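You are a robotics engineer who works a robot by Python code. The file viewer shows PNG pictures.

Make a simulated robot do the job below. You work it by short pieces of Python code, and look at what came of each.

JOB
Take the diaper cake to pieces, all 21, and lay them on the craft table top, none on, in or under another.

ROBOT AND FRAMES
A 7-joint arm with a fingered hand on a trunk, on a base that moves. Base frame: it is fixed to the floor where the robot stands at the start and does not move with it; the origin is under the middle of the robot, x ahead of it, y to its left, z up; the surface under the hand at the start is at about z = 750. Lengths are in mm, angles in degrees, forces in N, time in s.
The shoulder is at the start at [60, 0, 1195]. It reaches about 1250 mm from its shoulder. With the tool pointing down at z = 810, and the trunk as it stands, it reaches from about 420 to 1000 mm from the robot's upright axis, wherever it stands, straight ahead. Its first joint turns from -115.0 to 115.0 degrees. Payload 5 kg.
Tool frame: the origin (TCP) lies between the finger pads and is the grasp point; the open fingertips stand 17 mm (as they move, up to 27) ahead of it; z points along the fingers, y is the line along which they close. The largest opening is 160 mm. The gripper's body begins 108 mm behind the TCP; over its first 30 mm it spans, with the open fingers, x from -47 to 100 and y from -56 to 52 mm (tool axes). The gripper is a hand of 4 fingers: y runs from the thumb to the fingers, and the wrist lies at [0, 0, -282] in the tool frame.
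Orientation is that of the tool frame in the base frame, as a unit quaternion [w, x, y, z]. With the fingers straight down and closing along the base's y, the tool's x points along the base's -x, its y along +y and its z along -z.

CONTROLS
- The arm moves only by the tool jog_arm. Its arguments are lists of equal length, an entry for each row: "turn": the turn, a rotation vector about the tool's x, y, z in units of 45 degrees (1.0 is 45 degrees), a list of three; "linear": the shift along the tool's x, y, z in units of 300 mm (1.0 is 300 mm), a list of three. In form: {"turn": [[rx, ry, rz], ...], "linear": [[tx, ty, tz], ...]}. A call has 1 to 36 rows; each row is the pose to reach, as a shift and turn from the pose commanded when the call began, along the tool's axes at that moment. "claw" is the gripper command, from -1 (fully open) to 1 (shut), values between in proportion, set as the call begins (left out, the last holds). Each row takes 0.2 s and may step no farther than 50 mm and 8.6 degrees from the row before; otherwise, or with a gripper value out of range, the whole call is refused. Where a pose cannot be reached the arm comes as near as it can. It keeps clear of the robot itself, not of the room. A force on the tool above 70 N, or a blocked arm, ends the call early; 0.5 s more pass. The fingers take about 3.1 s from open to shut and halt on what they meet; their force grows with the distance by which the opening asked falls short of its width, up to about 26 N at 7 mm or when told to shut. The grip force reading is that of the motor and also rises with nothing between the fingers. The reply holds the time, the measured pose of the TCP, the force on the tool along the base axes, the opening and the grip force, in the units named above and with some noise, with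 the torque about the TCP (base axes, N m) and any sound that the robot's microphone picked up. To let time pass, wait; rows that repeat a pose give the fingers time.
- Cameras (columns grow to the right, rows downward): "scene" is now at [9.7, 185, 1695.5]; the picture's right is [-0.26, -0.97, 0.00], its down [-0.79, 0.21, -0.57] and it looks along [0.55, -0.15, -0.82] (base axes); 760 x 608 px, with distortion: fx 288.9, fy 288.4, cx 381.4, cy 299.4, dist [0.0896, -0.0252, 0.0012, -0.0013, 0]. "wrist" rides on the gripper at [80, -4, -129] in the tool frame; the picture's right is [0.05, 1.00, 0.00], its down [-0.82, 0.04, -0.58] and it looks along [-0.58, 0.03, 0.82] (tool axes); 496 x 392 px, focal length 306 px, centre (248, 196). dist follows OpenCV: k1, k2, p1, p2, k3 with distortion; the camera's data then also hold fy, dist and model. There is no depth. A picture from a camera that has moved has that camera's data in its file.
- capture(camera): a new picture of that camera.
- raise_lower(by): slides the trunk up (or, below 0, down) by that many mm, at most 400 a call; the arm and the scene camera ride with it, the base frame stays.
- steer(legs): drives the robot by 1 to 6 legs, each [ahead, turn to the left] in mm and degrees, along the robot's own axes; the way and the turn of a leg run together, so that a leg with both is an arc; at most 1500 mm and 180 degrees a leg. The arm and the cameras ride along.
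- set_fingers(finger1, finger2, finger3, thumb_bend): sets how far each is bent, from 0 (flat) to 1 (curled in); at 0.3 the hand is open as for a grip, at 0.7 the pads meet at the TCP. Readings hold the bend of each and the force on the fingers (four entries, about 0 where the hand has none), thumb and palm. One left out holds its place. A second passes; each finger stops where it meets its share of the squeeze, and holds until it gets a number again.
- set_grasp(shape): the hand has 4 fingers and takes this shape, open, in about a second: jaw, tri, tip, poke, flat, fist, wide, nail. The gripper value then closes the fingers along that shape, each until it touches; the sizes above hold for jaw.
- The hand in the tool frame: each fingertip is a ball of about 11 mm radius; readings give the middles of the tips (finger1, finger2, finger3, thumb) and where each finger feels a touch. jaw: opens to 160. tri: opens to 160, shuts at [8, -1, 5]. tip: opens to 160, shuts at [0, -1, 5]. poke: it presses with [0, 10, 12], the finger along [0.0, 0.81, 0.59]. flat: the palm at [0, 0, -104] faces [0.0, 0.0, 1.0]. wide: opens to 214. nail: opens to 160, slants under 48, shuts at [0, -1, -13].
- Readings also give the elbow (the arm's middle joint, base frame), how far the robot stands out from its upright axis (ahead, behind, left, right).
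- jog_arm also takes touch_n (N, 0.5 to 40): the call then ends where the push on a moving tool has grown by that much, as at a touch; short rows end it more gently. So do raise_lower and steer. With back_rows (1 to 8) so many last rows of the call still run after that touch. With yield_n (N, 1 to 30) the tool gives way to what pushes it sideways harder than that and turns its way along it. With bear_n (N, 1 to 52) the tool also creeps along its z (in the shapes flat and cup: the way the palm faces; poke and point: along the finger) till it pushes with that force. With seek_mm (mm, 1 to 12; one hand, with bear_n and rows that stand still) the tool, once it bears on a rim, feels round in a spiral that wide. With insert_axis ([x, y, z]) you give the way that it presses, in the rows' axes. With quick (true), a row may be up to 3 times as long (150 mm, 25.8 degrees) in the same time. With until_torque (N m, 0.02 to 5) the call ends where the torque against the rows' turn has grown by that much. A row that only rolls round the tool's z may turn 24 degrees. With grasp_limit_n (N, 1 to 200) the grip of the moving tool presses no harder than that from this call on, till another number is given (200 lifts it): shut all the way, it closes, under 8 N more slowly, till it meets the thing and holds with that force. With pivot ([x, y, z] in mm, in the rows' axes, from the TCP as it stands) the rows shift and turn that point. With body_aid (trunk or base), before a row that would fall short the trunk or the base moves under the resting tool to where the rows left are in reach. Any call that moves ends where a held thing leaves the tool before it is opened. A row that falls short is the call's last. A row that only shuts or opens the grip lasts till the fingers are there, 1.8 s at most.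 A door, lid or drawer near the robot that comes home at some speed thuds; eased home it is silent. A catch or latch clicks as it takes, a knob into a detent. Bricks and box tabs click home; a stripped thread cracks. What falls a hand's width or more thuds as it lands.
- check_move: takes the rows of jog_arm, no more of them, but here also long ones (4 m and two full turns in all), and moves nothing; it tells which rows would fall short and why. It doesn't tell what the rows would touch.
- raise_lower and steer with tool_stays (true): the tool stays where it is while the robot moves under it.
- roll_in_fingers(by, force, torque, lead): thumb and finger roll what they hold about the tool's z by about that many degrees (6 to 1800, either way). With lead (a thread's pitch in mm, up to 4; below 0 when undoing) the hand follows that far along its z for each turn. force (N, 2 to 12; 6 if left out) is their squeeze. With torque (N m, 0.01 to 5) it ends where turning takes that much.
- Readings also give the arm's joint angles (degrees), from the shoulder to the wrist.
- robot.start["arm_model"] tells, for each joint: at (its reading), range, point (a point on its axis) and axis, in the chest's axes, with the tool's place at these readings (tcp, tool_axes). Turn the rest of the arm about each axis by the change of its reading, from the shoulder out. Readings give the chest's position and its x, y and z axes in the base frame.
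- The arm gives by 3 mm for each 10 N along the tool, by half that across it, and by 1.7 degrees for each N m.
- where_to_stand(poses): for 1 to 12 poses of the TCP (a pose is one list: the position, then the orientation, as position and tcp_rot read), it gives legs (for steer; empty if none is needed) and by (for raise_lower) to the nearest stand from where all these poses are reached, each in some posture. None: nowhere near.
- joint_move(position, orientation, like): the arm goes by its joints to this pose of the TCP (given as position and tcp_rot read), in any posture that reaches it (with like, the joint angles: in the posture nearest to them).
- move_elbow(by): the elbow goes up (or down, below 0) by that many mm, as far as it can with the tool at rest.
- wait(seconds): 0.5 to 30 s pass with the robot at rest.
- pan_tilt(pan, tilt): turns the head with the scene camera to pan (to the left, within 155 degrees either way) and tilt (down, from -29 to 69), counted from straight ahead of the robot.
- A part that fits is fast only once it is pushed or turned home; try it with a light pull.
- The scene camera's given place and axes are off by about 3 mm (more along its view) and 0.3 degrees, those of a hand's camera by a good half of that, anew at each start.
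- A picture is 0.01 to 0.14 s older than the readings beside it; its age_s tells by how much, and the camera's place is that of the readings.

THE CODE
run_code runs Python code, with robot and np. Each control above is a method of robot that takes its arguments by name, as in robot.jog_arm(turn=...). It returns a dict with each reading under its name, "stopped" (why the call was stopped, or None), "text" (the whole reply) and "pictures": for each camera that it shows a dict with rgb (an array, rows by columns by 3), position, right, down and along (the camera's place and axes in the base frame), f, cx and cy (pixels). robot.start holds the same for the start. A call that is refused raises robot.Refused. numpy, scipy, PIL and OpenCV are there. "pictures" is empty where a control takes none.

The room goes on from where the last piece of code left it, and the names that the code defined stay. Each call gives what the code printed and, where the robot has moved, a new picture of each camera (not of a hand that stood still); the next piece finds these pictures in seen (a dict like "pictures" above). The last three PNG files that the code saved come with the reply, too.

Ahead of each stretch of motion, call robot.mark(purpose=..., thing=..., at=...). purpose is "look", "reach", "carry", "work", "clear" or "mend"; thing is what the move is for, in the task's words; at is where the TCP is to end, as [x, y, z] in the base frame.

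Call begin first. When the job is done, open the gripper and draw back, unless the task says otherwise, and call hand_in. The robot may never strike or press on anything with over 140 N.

Request:
begin()

```text
The code runs in /workdir/runs/start0.
clock: 0.0
position: [651.4, 345.1, 1277.8]
tcp_rot: [0.001, 0.0, 1.0, 0.0]
force: [1.2, 0.3, -0.6]
moment: [-0.02, 0.0, -0.02]
opening: 160.2
grip_force: 0.0
shape: jaw
bend: [0.3, 0.3, 0.3, 0.3]
finger forces: [0.1, 0.1, 0.0, 0.0, 0.1, 0.0]
fingertips: [[30.6, 90.9, 6.7], [0.0, 89.1, 7.1], [-29.9, 90.4, 6.8], [0.8, -91.8, 4.6]]
joint angles: [-18.0, 22.9, 17.0, 83.3, -6.8, 74.8, -54.4]
elbow: [277.4, 85.9, 1637.2]
trunk travel left (down, up): [-550.0, 440.0]
robot x, y, heading: [-1.9, -4.0, 0.2]
stands out: [711.0, 310.0, 447.0, 350.0]
chest position: [0.9, 0.5, 1195.3]
chest axes: [[1.0, 0.0, -0.0001], [0.0, 1.0, -0.0002], [0.0001, 0.0002, 1.0]]
head pan, tilt: [-14.9, 55.0]
at 0 s; pictures: scene, wrist
```

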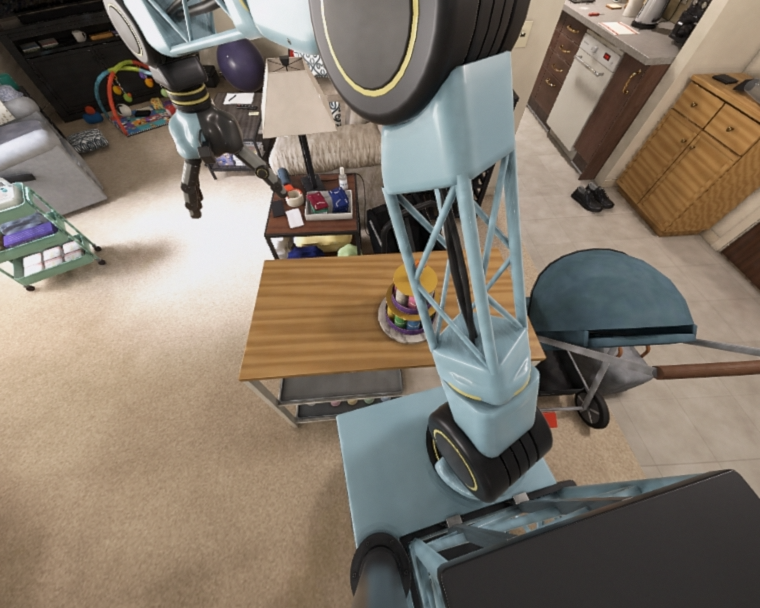

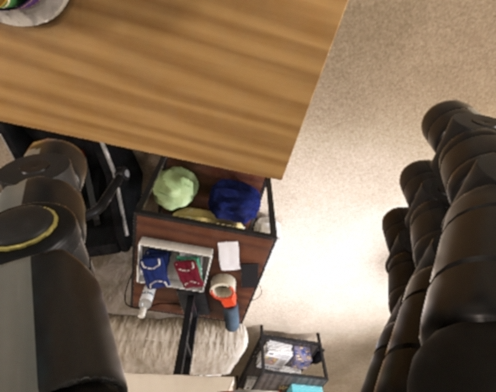

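```python
import numpy as np, cv2
from PIL import Image
s=robot.start
print(s.keys())
for k,v in s.items():
    if k not in('pictures','text'): print(k,v)
for c,p in s['pictures'].items():
    print(c,{k:v for k,v in p.items() if k!='rgb'})
im=s['pictures']['scene']['rgb']
Image.fromarray(im[230:400,330:560]).resize((1150,850),Image.BICUBIC).save('a.png')
```

```text
dict_keys(['stopped', 'text', 'clock', 'position', 'tcp_rot', 'force', 'moment', 'opening', 'grip_force', 'shape', 'bend', 'finger forces', 'fingertips', 'joint angles', 'elbow', 'trunk travel left (down, up)', 'robot x, y, heading', 'stands out', 'chest position', 'chest axes', 'head pan, tilt', 'pictures', 'arm_model'])
stopped None
clock 0.0
position [651.4, 345.1, 1277.8]
tcp_rot [0.001, 0.0, 1.0, 0.0]
force [1.2, 0.3, -0.6]
moment [-0.02, 0.0, -0.02]
opening 160.2
grip_force 0.0
shape jaw
bend [0.3, 0.3, 0.3, 0.3]
finger forces [0.1, 0.1, 0.0, 0.0, 0.1, 0.0]
fingertips [[30.6, 90.9, 6.7], [0.0, 89.1, 7.1], [-29.9, 90.4, 6.8], [0.8, -91.8, 4.6]]
joint angles [-18.0, 22.9, 17.0, 83.3, -6.8, 74.8, -54.4]
elbow [277.4, 85.9, 1637.2]
trunk travel left (down, up) [-550.0, 440.0]
robot x, y, heading [-1.9, -4.0, 0.2]
stands out [711.0, 310.0, 447.0, 350.0]
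chest position [0.9, 0.5, 1195.3]
chest axes [[1.0, 0.0, -0.0001], [0.0, 1.0, -0.0002], [0.0001, 0.0002, 1.0]]
head pan, tilt [-14.9, 55.0]
arm_model {'at': [-18.05, 22.89, 16.99, 83.26, -6.83, 74.83, -54.43], 'range': [[-112.0, 112.0], [-18.0, 155.0], [-147.0, 147.0], [2.0, 147.0], [-164.0, 164.0], [-115.0, 115.0], [-172.0, 172.0]], 'point': [[59.9, -0.2, -99.9], [59.9, -0.2, 0.1], [115.3, 17.8, 138.1], [276.8, 83.6, 443.9], [404.7, 168.8, 446.8], [650.7, 344.6, 365.0], [650.8, 344.6, 295.0]], 'axis': [[0.0001, 0.0002, -1.0], [-0.3098, 0.9508, 0.0002], [0.3697, 0.1203, 0.9213], [-0.5523, 0.8259, 0.1138], [0.7854, 0.5612, -0.2612], [-0.5816, 0.8135, -0.0011], [0.0011, -0.0005, -1.0]], 'slides': [False, False, False, False, False, False, False], 'tcp': [651.1, 344.5, 83.3], 'tool_axes': [[-1.0, 0.0, -0.0011], [0.0, 1.0, -0.0005], [0.0011, -0.0005, -1.0]]}
scene {'position': array([   9.7,  185. , 1695.5]), 'right': array([-2.567e-01, -9.665e-01,  2.000e-04]), 'down': array([-0.7919,  0.2102, -0.5733]), 'along': array([ 0.5541, -0.1473, -0.8193]), 'f': 288.9, 'cx': 381.4, 'cy': 299.4, 'fy': 288.4, 'dist': array([ 0.0896, -0.0252,  0.0012, -0.0013,  0.    ]), 'model': 'radial', 'age_s': 0.094}
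wrist {'position': array([ 571. ,  340.5, 1406.4]), 'right': array([-5.230e-02,  9.987e-01, -3.000e-04]), 'down': array([0.8153, 0.0429, 0.5774]), 'along': array([ 0.5766,  0.0299, -0.8164]), 'f': 305.6, 'cx': 248.0, 'cy': 196.0, 'age_s': 0.089}
at 0 s; pictures: a.png
```

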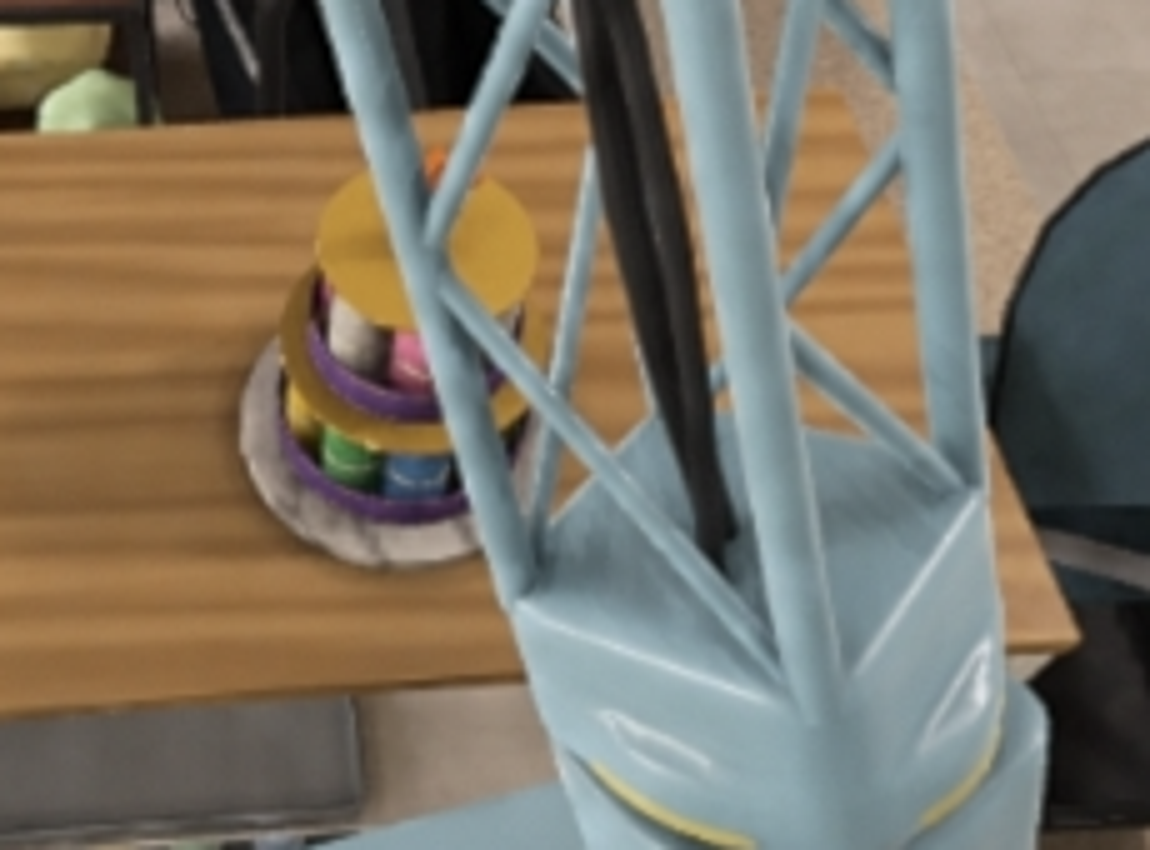

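```python
from scipy.spatial.transform import Rotation as Rot
def ray(p,u,v):
    if 'dist' in p:
        K=np.array([[p['f'],0,p['cx']],[0,p.get('fy',p['f']),p['cy']],[0,0,1]])
        x,y=cv2.undistortPoints(np.array([[[u,v]]],float),K,np.array(p['dist']))[0,0]
    else:
        x=(u-p['cx'])/p['f'];y=(v-p['cy'])/p['f']
    d=np.array(p['right'])*x+np.array(p['down'])*y+np.array(p['along'])
    return np.array(p['position']),d/np.linalg.norm(d)
def onz(p,u,v,z):
    o,d=ray(p,u,v);return o+d*(z-o[2])/d[2]
def proj(p,P):
    P=np.atleast_2d(np.array(P,float))-p['position']
    c=np.stack([P@p['right'],P@p['down'],P@p['along']],1)
    if 'dist' in p:
        K=np.array([[p['f'],0,p['cx']],[0,p.get('fy',p['f']),p['cy']],[0,0,1]])
        return cv2.projectPoints(c,np.zeros(3),np.zeros(3),K,np.array(p['dist']))[0][:,0]
    return np.stack([p['cx']+p['f']*c[:,0]/c[:,2],p['cy']+p['f']*c[:,1]/c[:,2]],1)
def tri(obs):
    A=np.zeros((3,3));b=np.zeros(3)
    for p,u,v in obs:
        o,d=ray(p,u,v);M=np.eye(3)-np.outer(d,d);A+=M;b+=M@o
    X=np.linalg.solve(A,b)
    return X,[np.round(proj(p,X)[0]-[u,v],1) for p,u,v in obs]
def crop(p,x0,y0,x1,y1,k,name='a.png',grid=0):
    im=Image.fromarray(p['rgb'][y0:y1,x0:x1]).resize(((x1-x0)*k,(y1-y0)*k),Image.BICUBIC)
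    im.save(name)
np.set_printoptions(precision=1,suppress=True,linewidth=150)
S0=s['pictures']['scene'];W0=s['pictures']['wrist']
for uv in [(264,261),(239,379),(545,358),(498,248),(408,343),(378,314),(415,278)]:
    print(uv,onz(S0,*uv,750))
print(onz(W0,283,179,750),onz(W0,348,0,750),onz(W0,0,123,750),onz(W0,30,27,750))
print(tri([(S0,264,261),(W0,283,179)]))
crop(W0,0,0,160,100,6)
```

```text
(264, 261) [976.3 453.8 750. ]
(239, 379) [461.1 547.1 750. ]
(545, 358) [ 269.3 -463.2  750. ]
(498, 248) [ 787.8 -563.8  750. ]
(408, 343) [439.  -28.4 750. ]
(378, 314) [586.   45.3 750. ]
(415, 278) [ 719.3 -150.   750. ]
[977.3 450.3 750. ] [591.2 522.6 750. ] [ 862.9 -203.6  750. ] [665.2 -67.8 750. ]
(array([976.8, 452. , 750.1]), [array([ 0.4, -0.2]), array([ 0.7, -0.1])])
at 0 s; pictures: a.png
```

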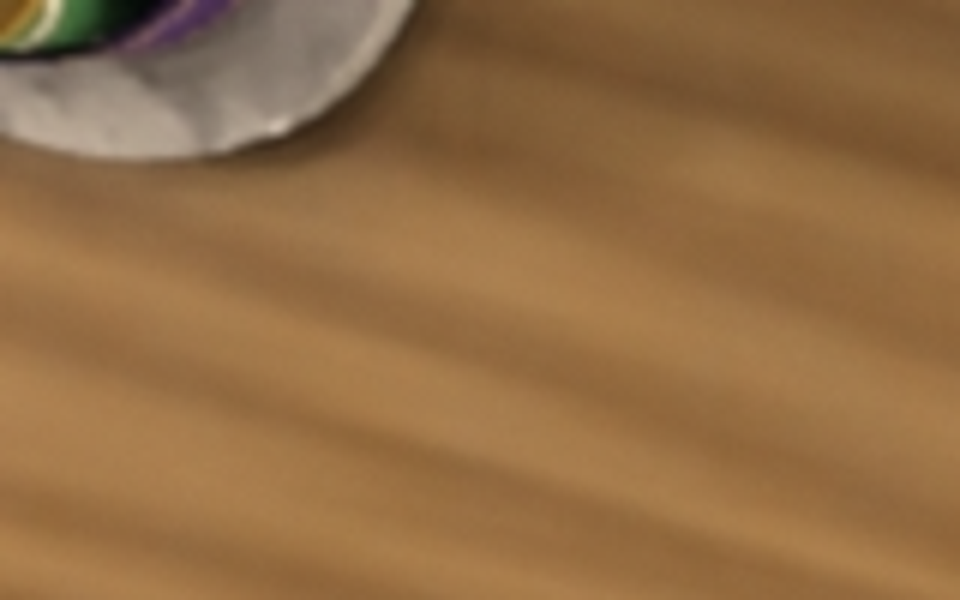

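```python
import time
def q2R(q): return Rot.from_quat([q[1],q[2],q[3],q[0]])
def R2q(R):
    x,y,z,w=R.as_quat();return [float(w),float(x),float(y),float(z)]
RD=q2R([0,0,1,0])
def down(yaw=0,pitch=0,roll=0):
    # yaw about base z; pitch about tool y; roll about tool x
    return Rot.from_euler('z',yaw,degrees=True)*RD*Rot.from_euler('y',pitch,degrees=True)*Rot.from_euler('x',roll,degrees=True)
class St: pass
st=St(); st.p=np.array(s['position']); st.R=q2R(s['tcp_rot']); st.r=s
def show(r,full=False):
    print('t',r['clock'],'pos',r['position'],'F',r['force'],'M',r['moment'],'open',r['opening'],'grip',r['grip_force'],'stop',r['stopped'])
    if full:
        for k in('tcp_rot','bend','finger forces','fingertips','joint angles','elbow'): print('  ',k,r.get(k))
def sync(r):
    st.p=np.array(r['position'],float); st.R=q2R(r['tcp_rot']); st.r=r
def rows_for(poses):
    lin=[(st.R.inv().apply(np.array(p)-st.p)/300).tolist() for p,R in poses]
    tr=[(np.degrees((st.R.inv()*R).as_rotvec())/45).tolist() for p,R in poses]
    return tr,lin
def plan(wps,vmax=45,wmax=8.0,blend=40,v0=14,v1=8,acc=14):
    # wps: list of (pos,R or None); rounded corners, eased ends
    P=[st.p.copy()];Rs=[st.R]
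    for w in wps:
        P.append(np.array(w[0],float));Rs.append(w[1] if w[1] is not None else Rs[-1])
    L=[max(np.linalg.norm(P[i+1]-P[i]),np.degrees((Rs[i].inv()*Rs[i+1]).magnitude())*vmax/wmax,1e-3) for i in range(len(P)-1)]
    cs=np.r_[0,np.cumsum(L)]
    def lin(sv):
        i=int(min(max(np.searchsorted(cs,sv,'right')-1,0),len(L)-1));f=(sv-cs[i])/L[i]
        return P[i]+f*(P[i+1]-P[i]),Rs[i]*Rot.from_rotvec(f*(Rs[i].inv()*Rs[i+1]).as_rotvec())
    def at(sv):
        for i in range(1,len(P)-1):
            b=min(blend,L[i-1]/2,L[i]/2)
            if abs(sv-cs[i])<b:
                t=(sv-cs[i]+b)/(2*b);a,Ra=lin(cs[i]-b);c,Rc=lin(cs[i]+b)
                p=(1-t)**2*a+2*t*(1-t)*P[i]+t*t*c
                va=(Rs[i].inv()*Ra).as_rotvec();vc=(Rs[i].inv()*Rc).as_rotvec()
                return p,Rs[i]*Rot.from_rotvec((1-t)**2*va+t*t*vc)
        return lin(sv)
    T=cs[-1]
    for n in range(1,200):
        v=np.array([min(vmax,v0+acc*i,v1+acc*(n-1-i)) for i in range(n)],float)
        if v.sum()>=T:break
    sv=np.cumsum(v*T/v.sum())
    return [at(min(x,T)) for x in sv]
def run(poses,hold=0,quiet=False,full=False,**kw):
    poses=list(poses)+[poses[-1]]*hold
    r=None
    while poses:
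        ch,poses=poses[:36],poses[36:]
        tr,li=rows_for(ch)
        r=robot.jog_arm(turn=tr,linear=li,**kw)
        err=np.linalg.norm(np.array(r['position'])-ch[-1][0])
        if r['stopped'] or err>6 or any(k in kw for k in('bear_n','yield_n')):
            sync(r)
            if r['stopped'] or err>6:
                if not quiet: print('ended early/short',round(err,1),r['text'][:400] if not r['stopped'] else '')
                break
        else:
            st.p=np.array(ch[-1][0]);st.R=ch[-1][1];st.r=r
    if not quiet: show(r,full)
    return r
def go(wps,vmax=45,blend=40,v0=14,v1=8,acc=14,wmax=8.0,**kw):
    return run(plan(wps,vmax=vmax,blend=blend,v0=v0,v1=v1,acc=acc,wmax=wmax),**kw)
def cap(c): return robot.capture(camera=c)['pictures'][c]
def mark(purpose,thing,at): robot.mark(purpose=purpose,thing=thing,at=[float(x) for x in at])
T=[520,-60,1160]
mark('reach','topper of the diaper cake',T)
r=go([(T,down(0))],full=True)
W1=cap('wrist');S1=cap('scene')
crop(W1,0,0,496,392,2)
```

```text
t 3.0 pos [519.6, -61.4, 1159.9] F [0.2, -0.7, -0.1] M [0.0, 0.02, -0.02] open 160.2 grip 0.0 stop None
   tcp_rot [0.0, 0.0, 1.0, 0.002]
   bend [0.3, 0.3, 0.3, 0.3]
   finger forces [0.0, 0.1, 0.0, 0.1, 0.0, 0.1]
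   fingertips [[30.5, 89.6, 5.7], [-0.1, 90.2, 6.3], [-30.7, 89.7, 5.8], [0.8, -91.8, 4.6]]
   joint angles [10.5, 3.4, 3.0, 124.4, -0.1, 52.1, -97.5]
   elbow [130.6, -9.8, 1690.8]
at 3 s; pictures: scene, wrist, a.png
```

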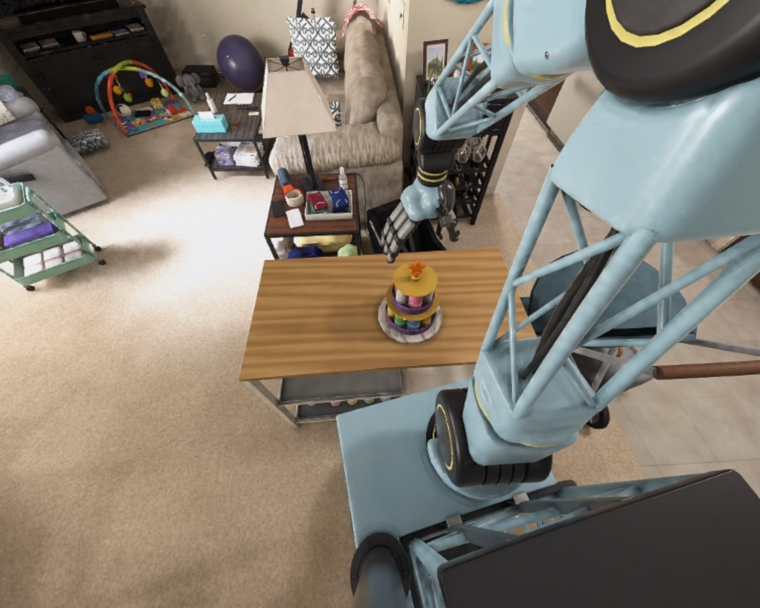

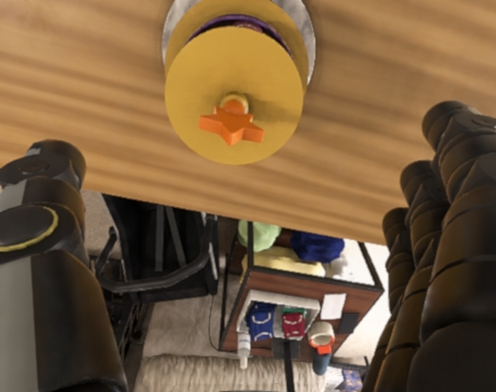

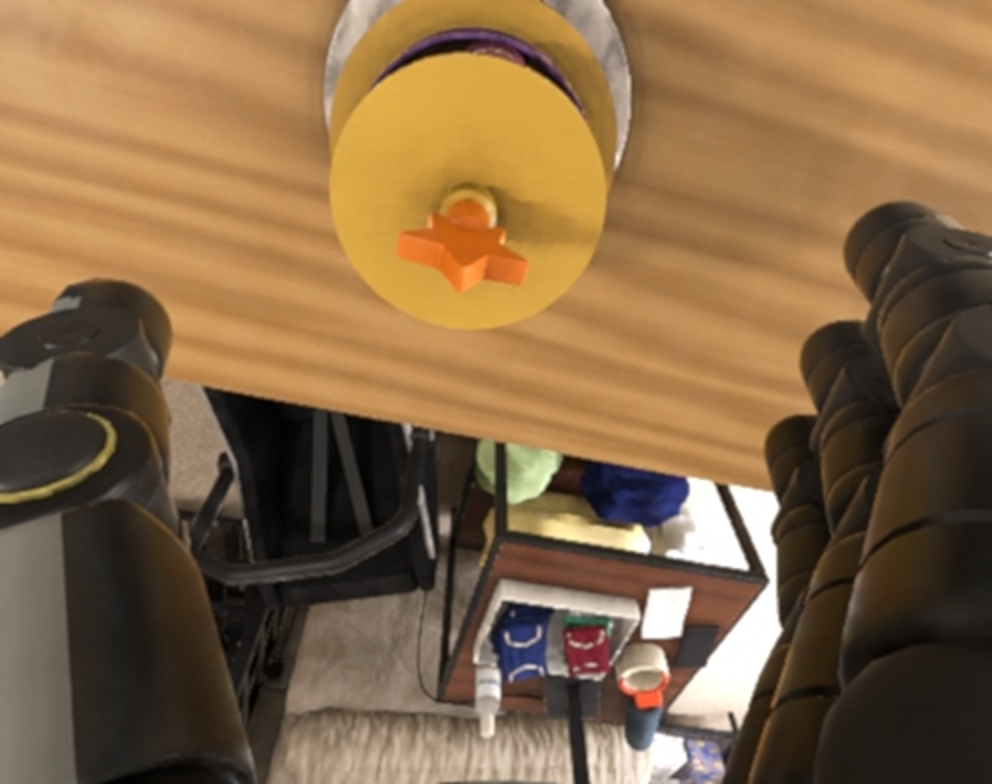

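```python
def avg(c,n=8):
    ps=[cap(c) for i in range(n)]
    p=dict(ps[-1]);p['rgb']=np.clip(np.mean([q['rgb'].astype(float) for q in ps],0),0,255).astype(np.uint8)
    for k in('position','right','down','along'): p[k]=np.mean([q[k] for q in ps],0)
    return p
S1=avg('scene');W1=avg('wrist')
crop(S1,365,250,455,350,10,'a.png')
crop(W1,150,0,330,180,6,'b.png')
print({k:v for k,v in W1.items() if k!='rgb'})
```

```text
{'position': array([ 439.7,  -64.7, 1288.4]), 'right': array([-0.1,  1. , -0. ]), 'down': array([0.8, 0. , 0.6]), 'along': array([ 0.6,  0. , -0.8]), 'f': 305.6, 'cx': 248.0, 'cy': 196.0, 'age_s': 0.094}
at 3 s; pictures: a.png, b.png
```

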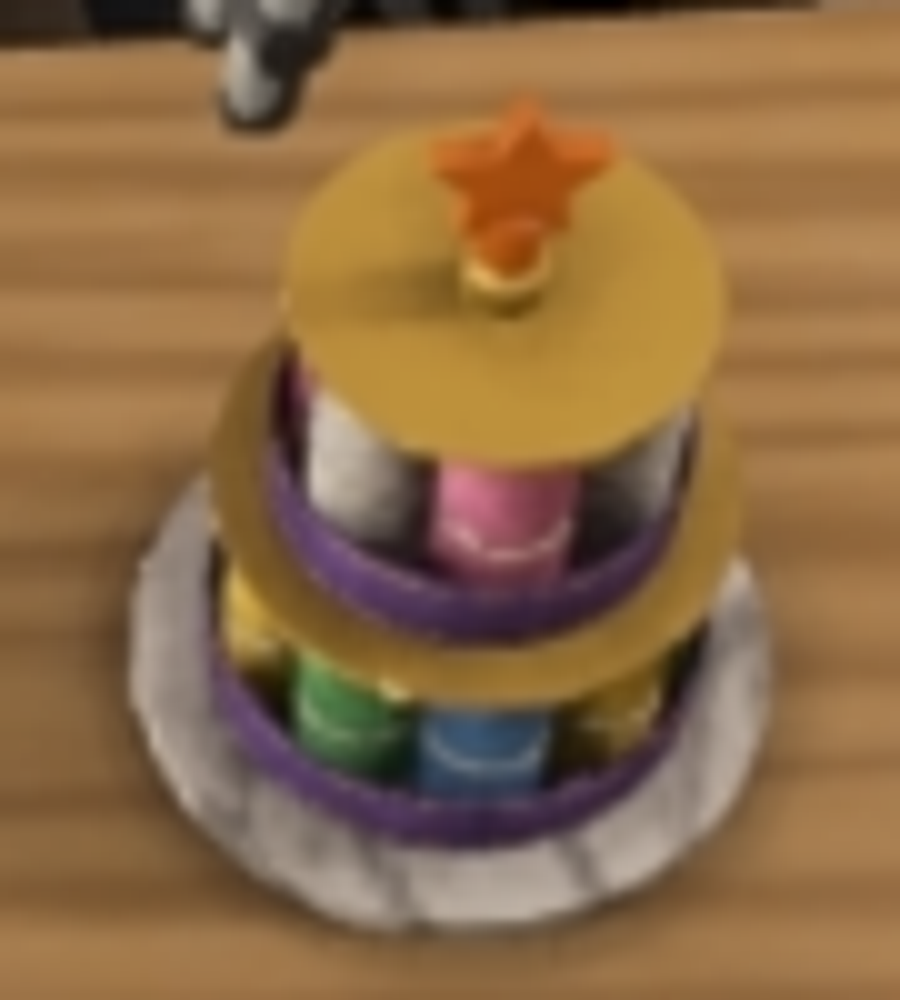

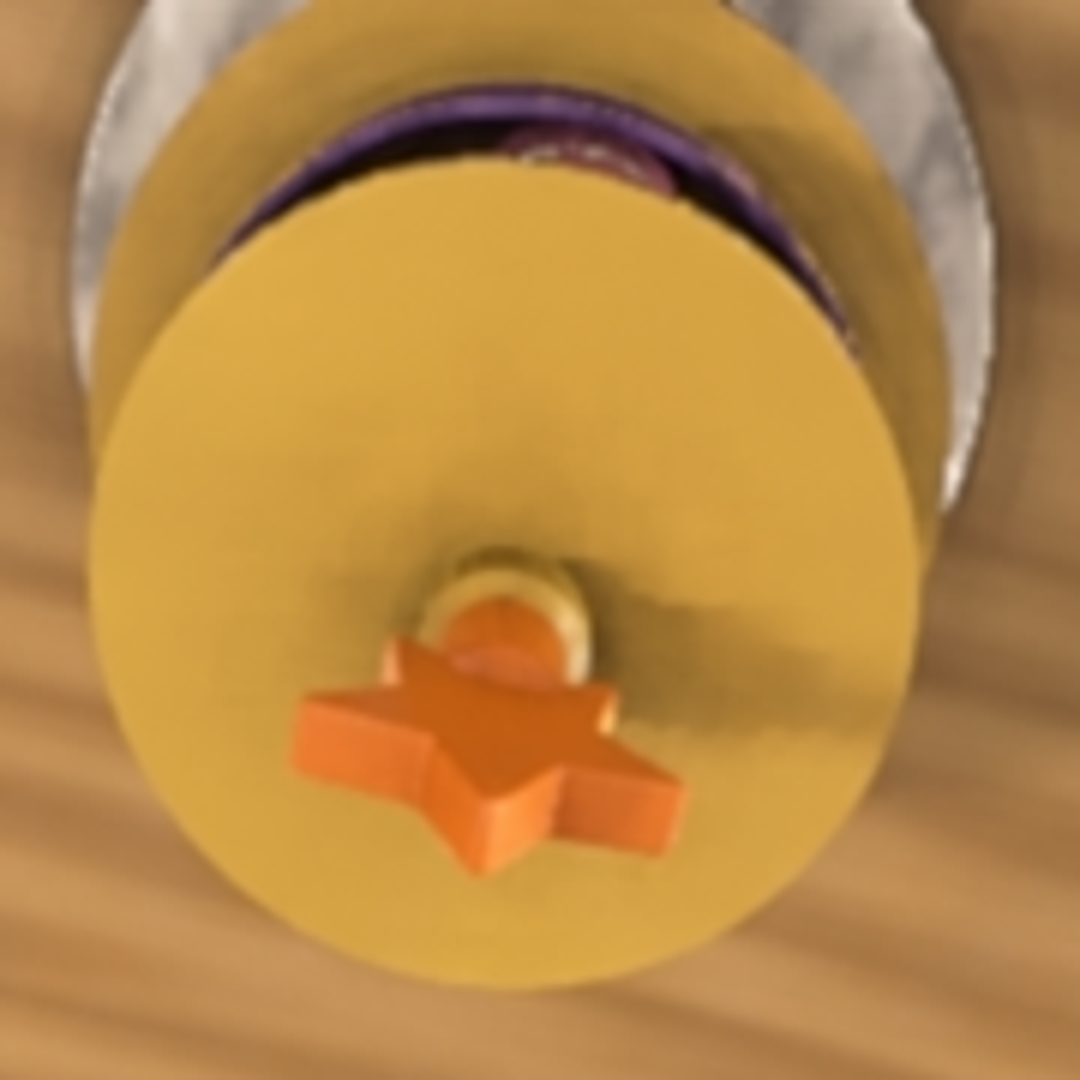

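```python
from scipy.optimize import least_squares
def cpts(pts,x0,y0,k): return [(x0+X/k,y0+Y/k) for X,Y in pts]
def fitcirc(obs,x0,fix={}):
    # obs: list of (pic,[uv])
    idx=[i for i in range(4) if i not in fix]
    def full(x):
        y=np.array(x0,float)
        y[idx]=x
        for i,v in fix.items(): y[i]=v
        return y
    def res(x):
        y=full(x);out=[]
        for p,uv in obs:
            for u,v in uv:
                P=onz(p,u,v,y[2]);out.append(np.hypot(*(P[:2]-y[:2]))-y[3])
        return out
    o=least_squares(res,np.array(x0,float)[idx]);return full(o.x),np.round(np.std(o.fun),2)
sc=lambda pts:cpts(pts,365,250,10)
wc=lambda pts:cpts(pts,150,0,6)
top=fitcirc([(S1,sc([(283,290),(727,290),(510,466),(400,445),(620,440),(320,385),(700,365),(330,185),(400,135),(680,185)])),(W1,wc([(88,570),(921,570),(505,157),(505,991),(215,268),(800,275),(200,850),(800,870)]))],[555,-70,960,75])
print('top disc',top)
mid=fitcirc([(S1,sc([(208,470),(748,480),(480,706),(300,650),(650,655),(230,560),(725,575),(250,360)])),(W1,wc([(88,400),(952,400),(130,200),(900,200),(310,5),(730,5)]))],[555,-70,860,100])
print('mid disc',mid)
pl=fitcirc([(S1,sc([(128,650),(773,660),(450,932),(250,865),(650,865),(160,540),(750,565)])),(W1,wc([(72,270),(996,290),(150,5),(910,5),(955,490)])),(W0,cpts([(130,160),(0,135),(300,125),(415,10)],0,0,6))],[555,-70,760,120])
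print('plate',pl)
for nm,a,b in [('tip',(527,103),(485,838)),('left arm',(432,150),(672,822)),('right arm',(615,145),(298,738)),('socket',(507,262),(505,650))]:
    print(nm,tri([(S1,*sc([a])[0]),(W1,*wc([b])[0])]))
```

```text
top disc (array([547.5, -71.8, 975.2,  71.2]), np.float64(1.87))
mid disc (array([548.3, -72.3, 869.3,  94.5]), np.float64(1.72))
plate (array([544.9, -71.3, 764.3, 120.5]), np.float64(2.33))
tip (array([ 549.8,  -72. , 1056.5]), [array([0.5, 0.3]), array([1.5, 1.7])])
left arm (array([ 554.6,  -45.3, 1038.1]), [array([0.5, 0.4]), array([1.2, 1.7])])
right arm (array([ 544.3, -100.1, 1036.5]), [array([0.4, 0.1]), array([1.3, 1. ])])
socket (array([548.1, -72.2, 985.1]), [array([0.4, 0.2]), array([1. , 0.9])])
at 3 s; pictures: none, as the robot has not moved
```

```python
def claw(o): return float(np.clip(1-2*o/160,-1,1))
def check(poses):
    tr,li=rows_for(poses);r=robot.check_move(turn=tr,linear=li);print(r['text'][:600]);return r
TO=np.array([269,-463.]);ya=np.radians(-10.7);E1=np.array([np.cos(ya),np.sin(ya)]);E2=np.array([-np.sin(ya),np.cos(ya)])
def tb(a,b,z=750): return np.r_[TO+a*E1+b*E2,z]
def ab(P): d=np.array(P)[:2]-TO;return np.array([d@E1,d@E2])
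Rg=down(-10.6,45)
print(Rg.as_matrix().round(2).tolist())
ball=np.array([549,-72.5,1019.]);G=ball-Rg.apply([0,-1,11])
pre=G-Rg.apply([0,0,45])+[0,0,15]
check([(pre,Rg),(G,Rg),(G+[0,0,120],Rg)])
```

```text
[[-0.7, 0.18, -0.7], [0.13, 0.98, 0.13], [0.71, 0.0, -0.71]]
every row is in reach
fingertips at the last pose, as now bent (base frame): [[548.0, 20.0, 1164.0], [569.0, 16.0, 1143.0], [590.0, 12.0, 1122.0], [537.0, -163.0, 1145.0]]
at 3 s; pictures: scene, wrist
```

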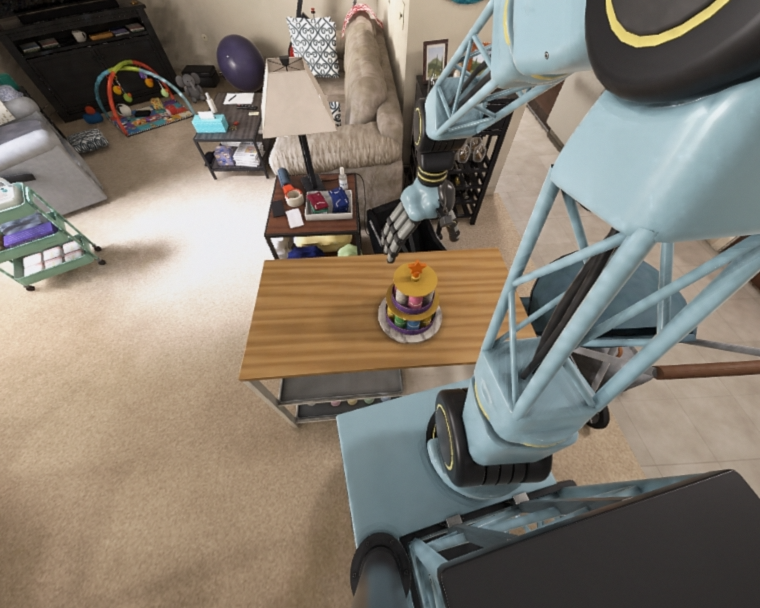

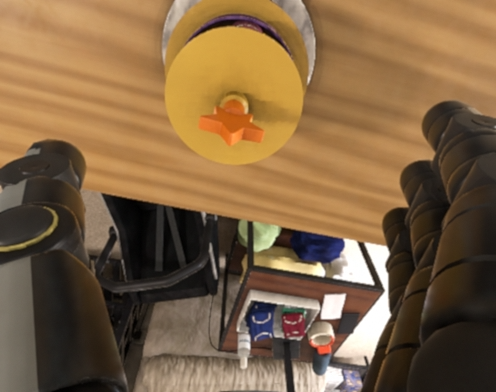

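```python
mark('reach','star topper',G)
r=robot.set_grasp(shape='tip');show(r,True)
r=go([(pre,Rg)],claw=claw(76),full=True)
W2=avg('wrist');S2=avg('scene')
crop(W2,130,60,370,300,4,'b.png')
```

```text
t 4.0 pos [519.6, -60.9, 1160.0] F [-0.6, 0.4, -1.0] M [-0.02, -0.01, 0.01] open 160.2 grip 0.0 stop None
   tcp_rot [0.0, 0.0, 1.0, 0.001]
   bend [0.03, 0.3, 0.03, 0.27]
   finger forces [0.0, 0.0, 0.0, 0.1, 0.1, 0.0]
   fingertips [[30.4, 122.7, -12.9], [-0.1, 90.2, 6.3], [-30.5, 123.3, -13.5], [-0.1, -93.1, 4.1]]
   joint angles [10.4, 3.4, 3.0, 124.4, -0.3, 52.1, -97.3]
   elbow [130.6, -9.8, 1690.8]
t 6.4 pos [587.6, -79.7, 1074.1] F [-0.3, 0.4, 0.1] M [0.04, -0.03, 0.02] open 77.0 grip 0.1 stop None
   tcp_rot [-0.384, 0.085, 0.919, 0.035]
   bend [0.02, 0.51, 0.02, 0.5]
   finger forces [0.1, 0.1, 0.1, 0.0, 0.0, 0.1]
   fingertips [[30.3, 124.1, -13.7], [0.0, 47.8, 5.9], [-29.9, 124.4, -14.1], [-0.1, -52.0, 3.5]]
   joint angles [10.0, 40.8, 1.3, 90.5, 0.5, 93.9, -88.2]
   elbow [414.6, -60.3, 1545.2]
at 6 s; pictures: scene, wrist, b.png
```

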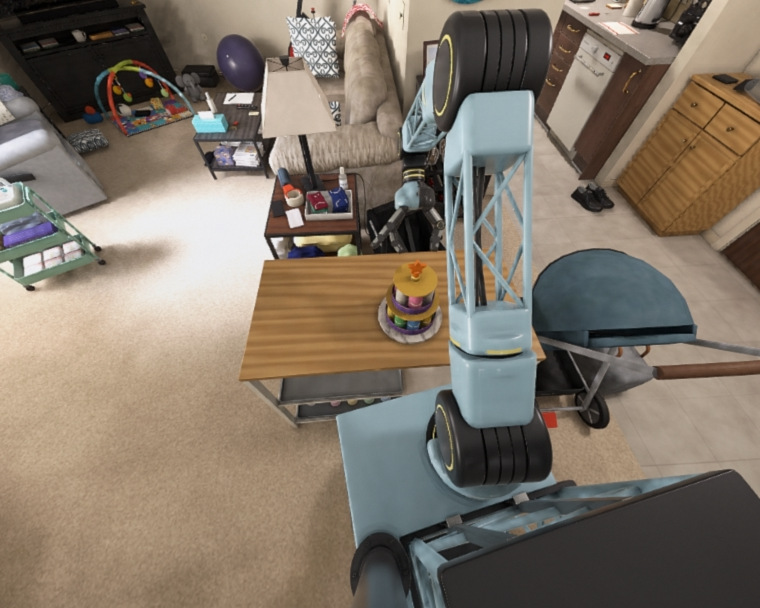

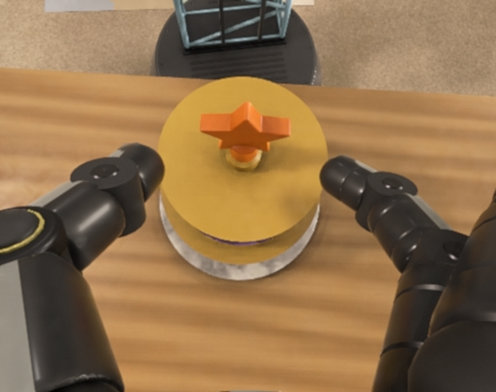

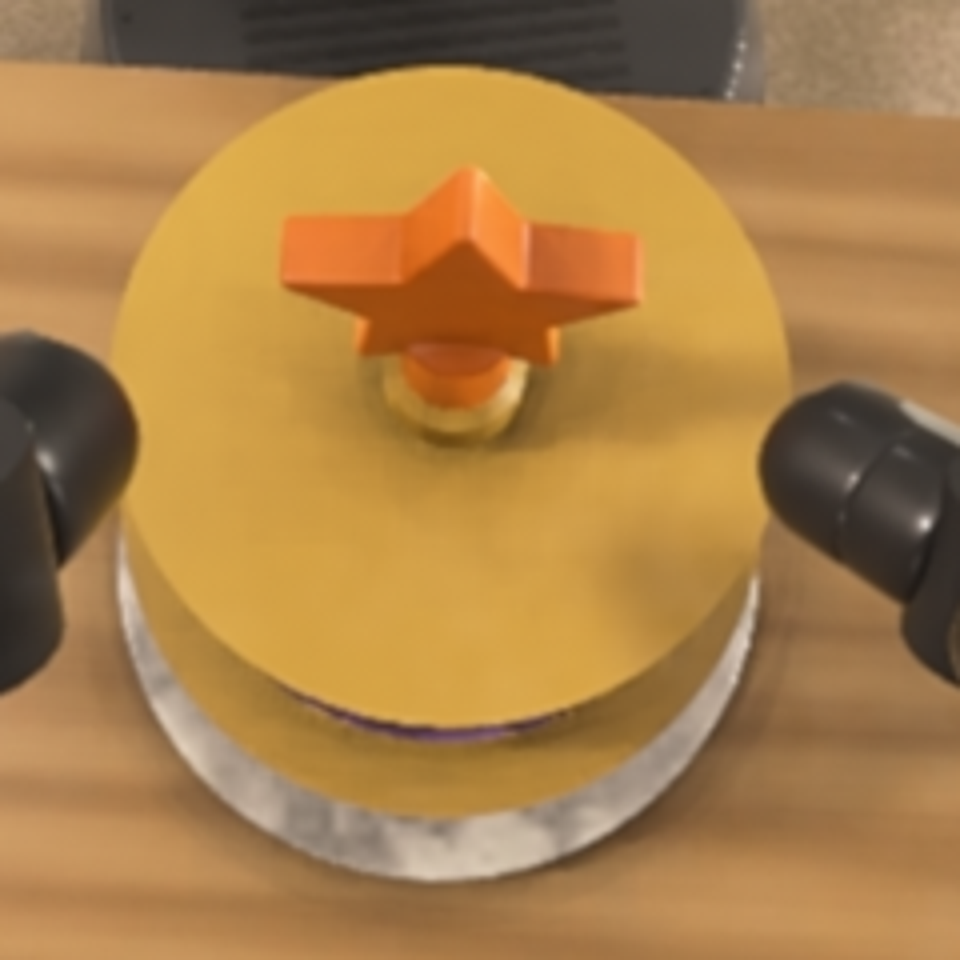

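```python
w2=lambda pts:cpts(pts,130,60,4)
for nm,a,b in [('tip near',(490,797),(472,166)),('tip far',(480,877),(468,240)),('R arm near',(303,697),(287,216)),('R arm far',(291,772),(280,282)),('L arm near',(686,786),(641,236)),('L arm far',(666,856),(641,302)),
  ('notchR near',(436,738),(405,214)),('notchR far',(425,806),(402,285)),('notchL near',(560,766),(530,222)),('notchL far',(553,838),(526,292))]:
    print(nm,tri([(W1,*wc([a])[0]),(W2,*w2([b])[0])]))
top=fitcirc([(W2,w2([(111,390),(791,390),(450,65),(450,728),(210,158),(690,160),(200,625),(690,635)])),(W1,wc([(88,570),(921,570),(505,157),(505,991),(215,268),(800,275),(200,850),(800,870)]))],[555,-70,960,75]);print(top)
mid=fitcirc([(W2,w2([(440,818),(300,785),(600,775),(200,700),(700,690)])),(W1,wc([(88,400),(952,400),(130,200),(900,200),(310,5),(730,5)]))],[555,-70,860,100]);print(mid)
pl=fitcirc([(W2,w2([(440,882),(117,570),(760,580),(250,820),(620,828)])),(W1,wc([(72,270),(996,290),(150,5),(910,5),(955,490)])),(W0,cpts([(130,160),(0,135),(300,125),(415,10)],0,0,6))],[555,-70,760,120]);print(pl)
for z in (975,985,995,1003,1010): print(z,[onz(W2,*uv,z) for uv in w2([(385,385),(528,385),(457,432),(405,362),(510,365),(358,352),(556,365)])])
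print(ab(onz(W2,0,68,750)),ab(onz(W2,496,95,750)))
```

```text
tip near (array([ 540.8,  -72.9, 1059.6]), [array([-0.3, -0.1]), array([ 0.5, -0. ])])
tip far (array([ 552.2,  -74.6, 1060.4]), [array([-1. , -0.2]), array([ 1.5, -0. ])])
R arm near (array([ 535.8, -100.4, 1040.3]), [array([-0.7, -0.1]), array([ 1., -0.])])
R arm far (array([ 546.7, -102.6, 1041. ]), [array([-0.9, -0.1]), array([ 1.2, -0. ])])
L arm near (array([ 546.2,  -45.7, 1040. ]), [array([-0.7, -0.3]), array([ 1., -0.])])
L arm far (array([ 557.2,  -47.7, 1040.5]), [array([-0.6, -0.2]), array([ 0.9, -0. ])])
notchR near (array([ 539.4,  -81.9, 1043.6]), [array([-1.1, -0.2]), array([ 1.6, -0. ])])
notchR far (array([ 550.3,  -83.7, 1042.3]), [array([-1.3, -0.2]), array([ 1.9, -0. ])])
notchL near (array([ 542.9,  -63.6, 1043.1]), [array([-0.2, -0.1]), array([ 0.3, -0. ])])
notchL far (array([ 554.1,  -65.1, 1042.7]), [array([-1.2, -0.3]), array([ 1.8, -0. ])])
(array([546. , -74.1, 976.5,  71.2]), np.float64(0.7))
(array([545.6, -74.2, 869. ,  93.6]), np.float64(0.55))
(array([544.5, -74. , 761.6, 121.7]), np.float64(1.21))
975 [array([544.4, -89. , 975. ]), array([548.5, -59.5, 975. ]), array([556.5, -75.6, 975. ]), array([540. , -84.2, 975. ]), array([543.6, -62.5, 975. ]), array([536.6, -93.7, 975. ]), array([544.9, -53. , 975. ])]
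985 [array([547.6, -89.1, 985. ]), array([551.4, -60.7, 985. ]), array([559.1, -76.3, 985. ]), array([543.4, -84.5, 985. ]), array([546.8, -63.7, 985. ]), array([540. , -93.6, 985. ]), array([548.1, -54.5, 985. ])]
995 [array([550.7, -89.2, 995. ]), array([554.4, -62. , 995. ]), array([561.8, -76.9, 995. ]), array([546.7, -84.8, 995. ]), array([550. , -64.9, 995. ]), array([543.5, -93.4, 995. ]), array([551.2, -56. , 995. ])]
1003 [array([ 553.2,  -89.3, 1003. ]), array([ 556.8,  -63.1, 1003. ]), array([ 563.9,  -77.4, 1003. ]), array([ 549.3,  -85. , 1003. ]), array([ 552.5,  -65.8, 1003. ]), array([ 546.3,  -93.4, 1003. ]), array([ 553.7,  -57.3, 1003. ])]
1010 [array([ 555.4,  -89.3, 1010. ]), array([ 558.9,  -63.9, 1010. ]), array([ 565.8,  -77.8, 1010. ]), array([ 551.7,  -85.2, 1010. ]), array([ 554.8,  -66.6, 1010. ]), array([ 548.7,  -93.3, 1010. ]), array([ 555.9,  -58.4, 1010. ])]
[ 0.3 30.2] [ -1.  862.1]
at 6 s; pictures: none, as the robot has not moved
```

```python
C=np.array([546.2,-74.1])
ball=np.array([546.5,-74.1,1023.]);G=ball-Rg.apply([0,-1,5])
mark('reach','star topper',G)
r=go([(G,Rg)],vmax=22)
def shut(lim,full=True):
    r=run([(st.p,st.R)],claw=1,grasp_limit_n=lim,full=full);return r
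r=shut(8)
```

```text
t 7.6 pos [549.8, -75.3, 1026.4] F [0.2, 0.1, 0.1] M [-0.04, 0.02, 0.0] open 76.2 grip 0.1 stop None
t 11.0 pos [550.6, -73.8, 1026.4] F [0.0, 1.1, 0.6] M [0.0, -0.02, 0.03] open 26.4 grip 7.5 stop None
   tcp_rot [-0.382, 0.085, 0.919, 0.036]
   bend [0.21, 0.66, 0.21, 0.64]
   finger forces [0.1, 4.8, 0.0, 0.0, 2.3, 0.0]
   fingertips [[29.6, 100.9, 2.2], [0.8, 19.9, 4.6], [-29.7, 100.8, 2.4], [-0.3, -23.2, 2.6]]
   joint angles [10.4, 40.9, 1.6, 97.9, 0.3, 86.4, -88.3]
   elbow [416.1, -63.2, 1542.7]
at 11 s; pictures: scene, wrist
```

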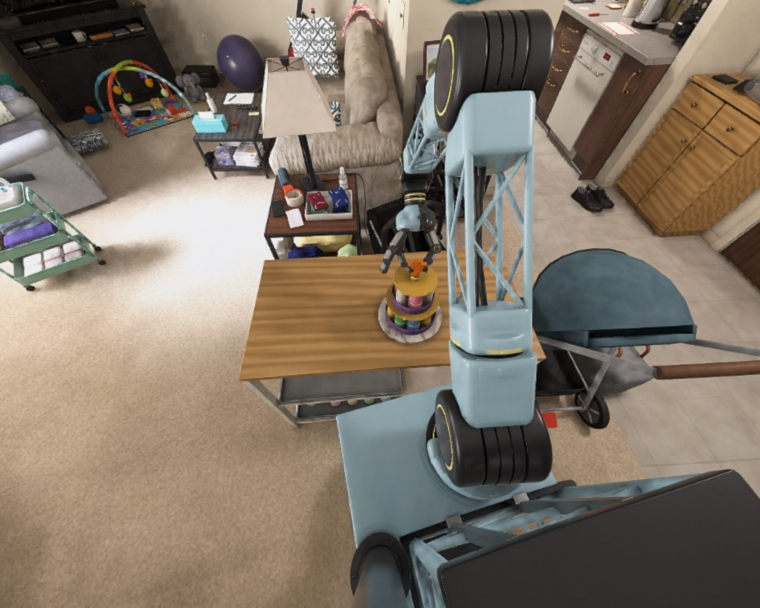

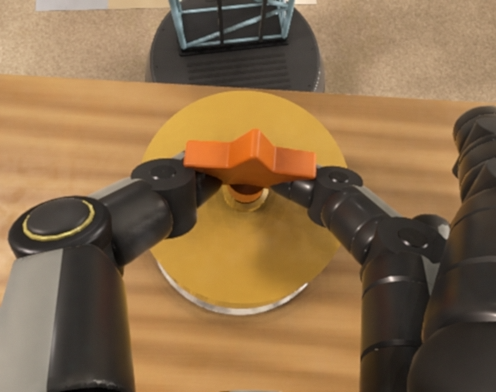

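```python
W3=avg('wrist');S3=avg('scene')
crop(W3,160,100,340,240,6,'b.png');crop(S3,375,225,455,305,12,'a.png')
print(proj(W3,[st.p+st.R.apply(t) for t in st.r['fingertips']]))
print(proj(W3,[[552.2,-74.6,1060.4],[546.7, -102.6, 1041.],[557.2,-47.7,1040.5]]))
print(st.r['text'])
```

```text
[[468.2 131.9]
 [285.3 174.6]
 [419.4 228.7]
 [200.6 174.5]]
[[248.2 164.5]
 [183.1 172.7]
 [306.2 179.1]]
clock: 11.0
position: [550.6, -73.8, 1026.4]
tcp_rot: [-0.382, 0.085, 0.919, 0.036]
force: [0.0, 1.1, 0.6]
mean force: [-0.06, -0.14, 0.14]
moment: [0.0, -0.02, 0.03]
opening: 26.4
grip_force: 7.5
shape: tip
bend: [0.21, 0.66, 0.21, 0.64]
finger forces: [0.1, 4.8, 0.0, 0.0, 2.3, 0.0]
fingertips: [[29.6, 100.9, 2.2], [0.8, 19.9, 4.6], [-29.7, 100.8, 2.4], [-0.3, -23.2, 2.6]]
touch: [-, [-0.4, 13.3, 3.9], -, [5.5, -17.7, -8.5]]
joint angles: [10.4, 40.9, 1.6, 97.9, 0.3, 86.4, -88.3]
elbow: [416.1, -63.2, 1542.7]
joints allow a turn about the tool's z of: [320.0, -140.0]
trunk travel left (down, up): [-550.0, 440.0]
robot x, y, heading: [-1.9, -4.0, 0.2]
stands out: [807.0, 310.0, 350.0, 350.0]
chest position: [0.8, 0.6, 1195.4]
chest axes: [[1.0, 0.0002, 0.0], [-0.0002, 1.0, -0.0003], [0.0, 0.0003, 1.0]]
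head pan, tilt: [-14.9, 55.0]
heard: pop
at 11 s; pictures: b.png, a.png
```

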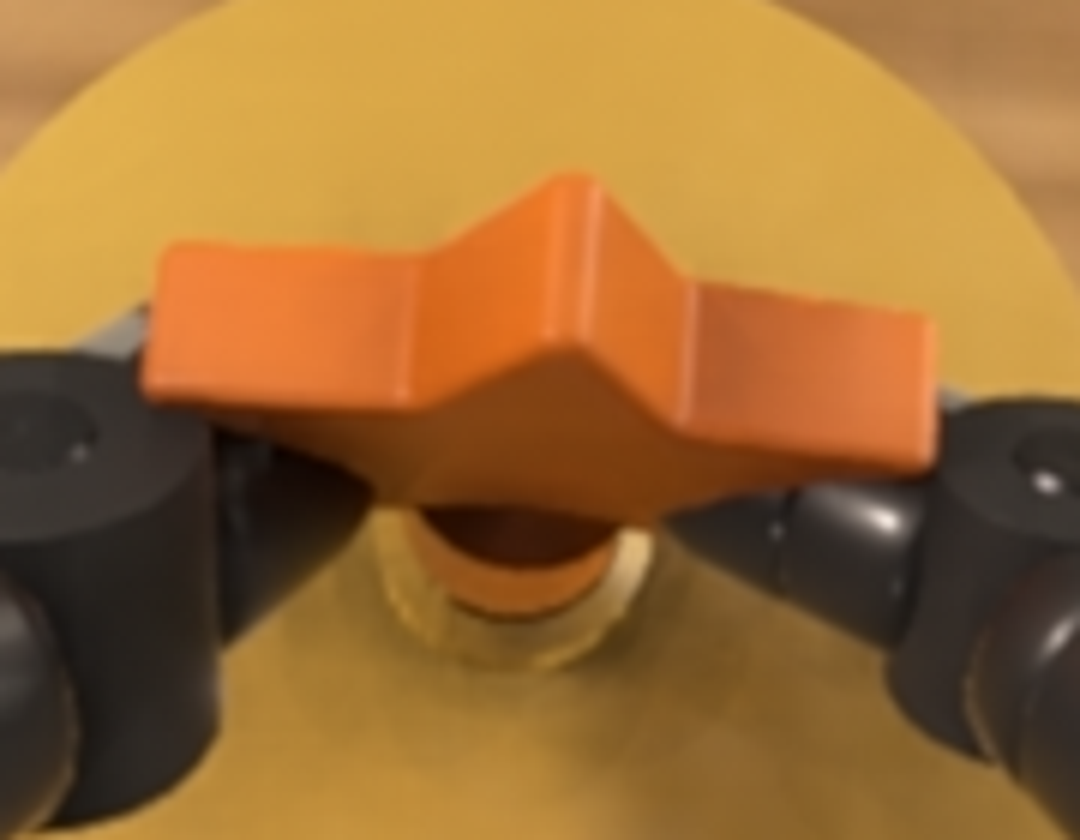

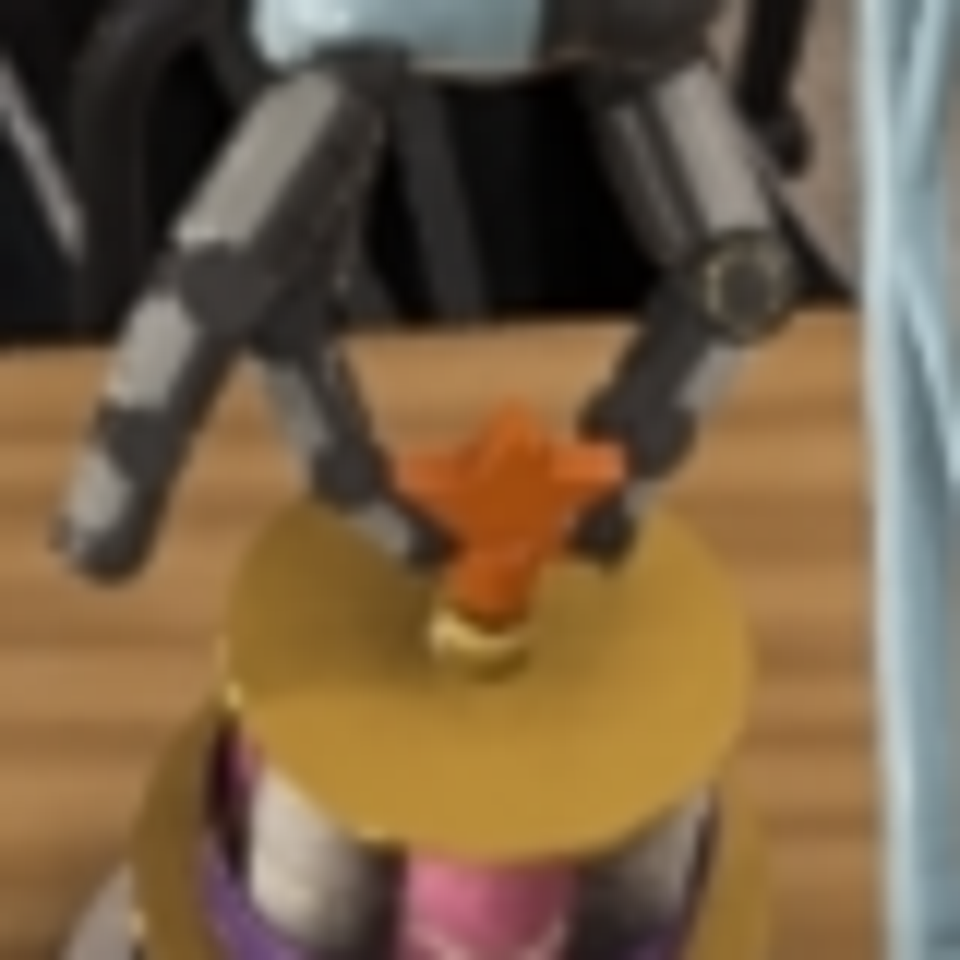

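```python
def show(r,full=False):
    print('t',r['clock'],'pos',r['position'],'F',r['force'],'M',r['moment'],'open',r['opening'],'grip',r['grip_force'],'stop',r['stopped'],[l for l in r['text'].split('\n') if l.startswith(('heard','mean force'))])
    if full:
        for k in('bend','finger forces','fingertips','touch','joint angles'): print('  ',k,r.get(k))
mark('carry','star topper',st.p+[0,0,45])
r=go([(st.p+[0,0,45],None)],vmax=10,v0=4,v1=6,acc=3,full=True)
W4=avg('wrist');S4=avg('scene')
crop(W4,160,100,340,240,6,'b.png');crop(S4,375,225,455,305,12,'a.png')
```

```text
t 13.4 pos [549.2, -74.6, 1071.5] F [-0.5, 1.1, -0.1] M [-0.03, 0.02, 0.02] open 18.3 grip 4.3 stop None []
   bend [0.17, 0.66, 0.17, 0.65]
   finger forces [0.0, 3.1, 0.0, 0.1, 2.6, 0.0]
   fingertips [[30.4, 106.8, -0.4], [0.3, 18.0, 6.1], [-29.7, 107.1, -1.6], [-0.5, -22.0, 4.0]]
   touch [None, [1.4, 11.1, 4.8], None, [1.8, -13.3, 2.7]]
   joint angles [9.8, 37.5, 0.8, 97.4, 0.6, 90.3, -88.6]
at 13 s; pictures: scene, wrist, b.png, a.png
```

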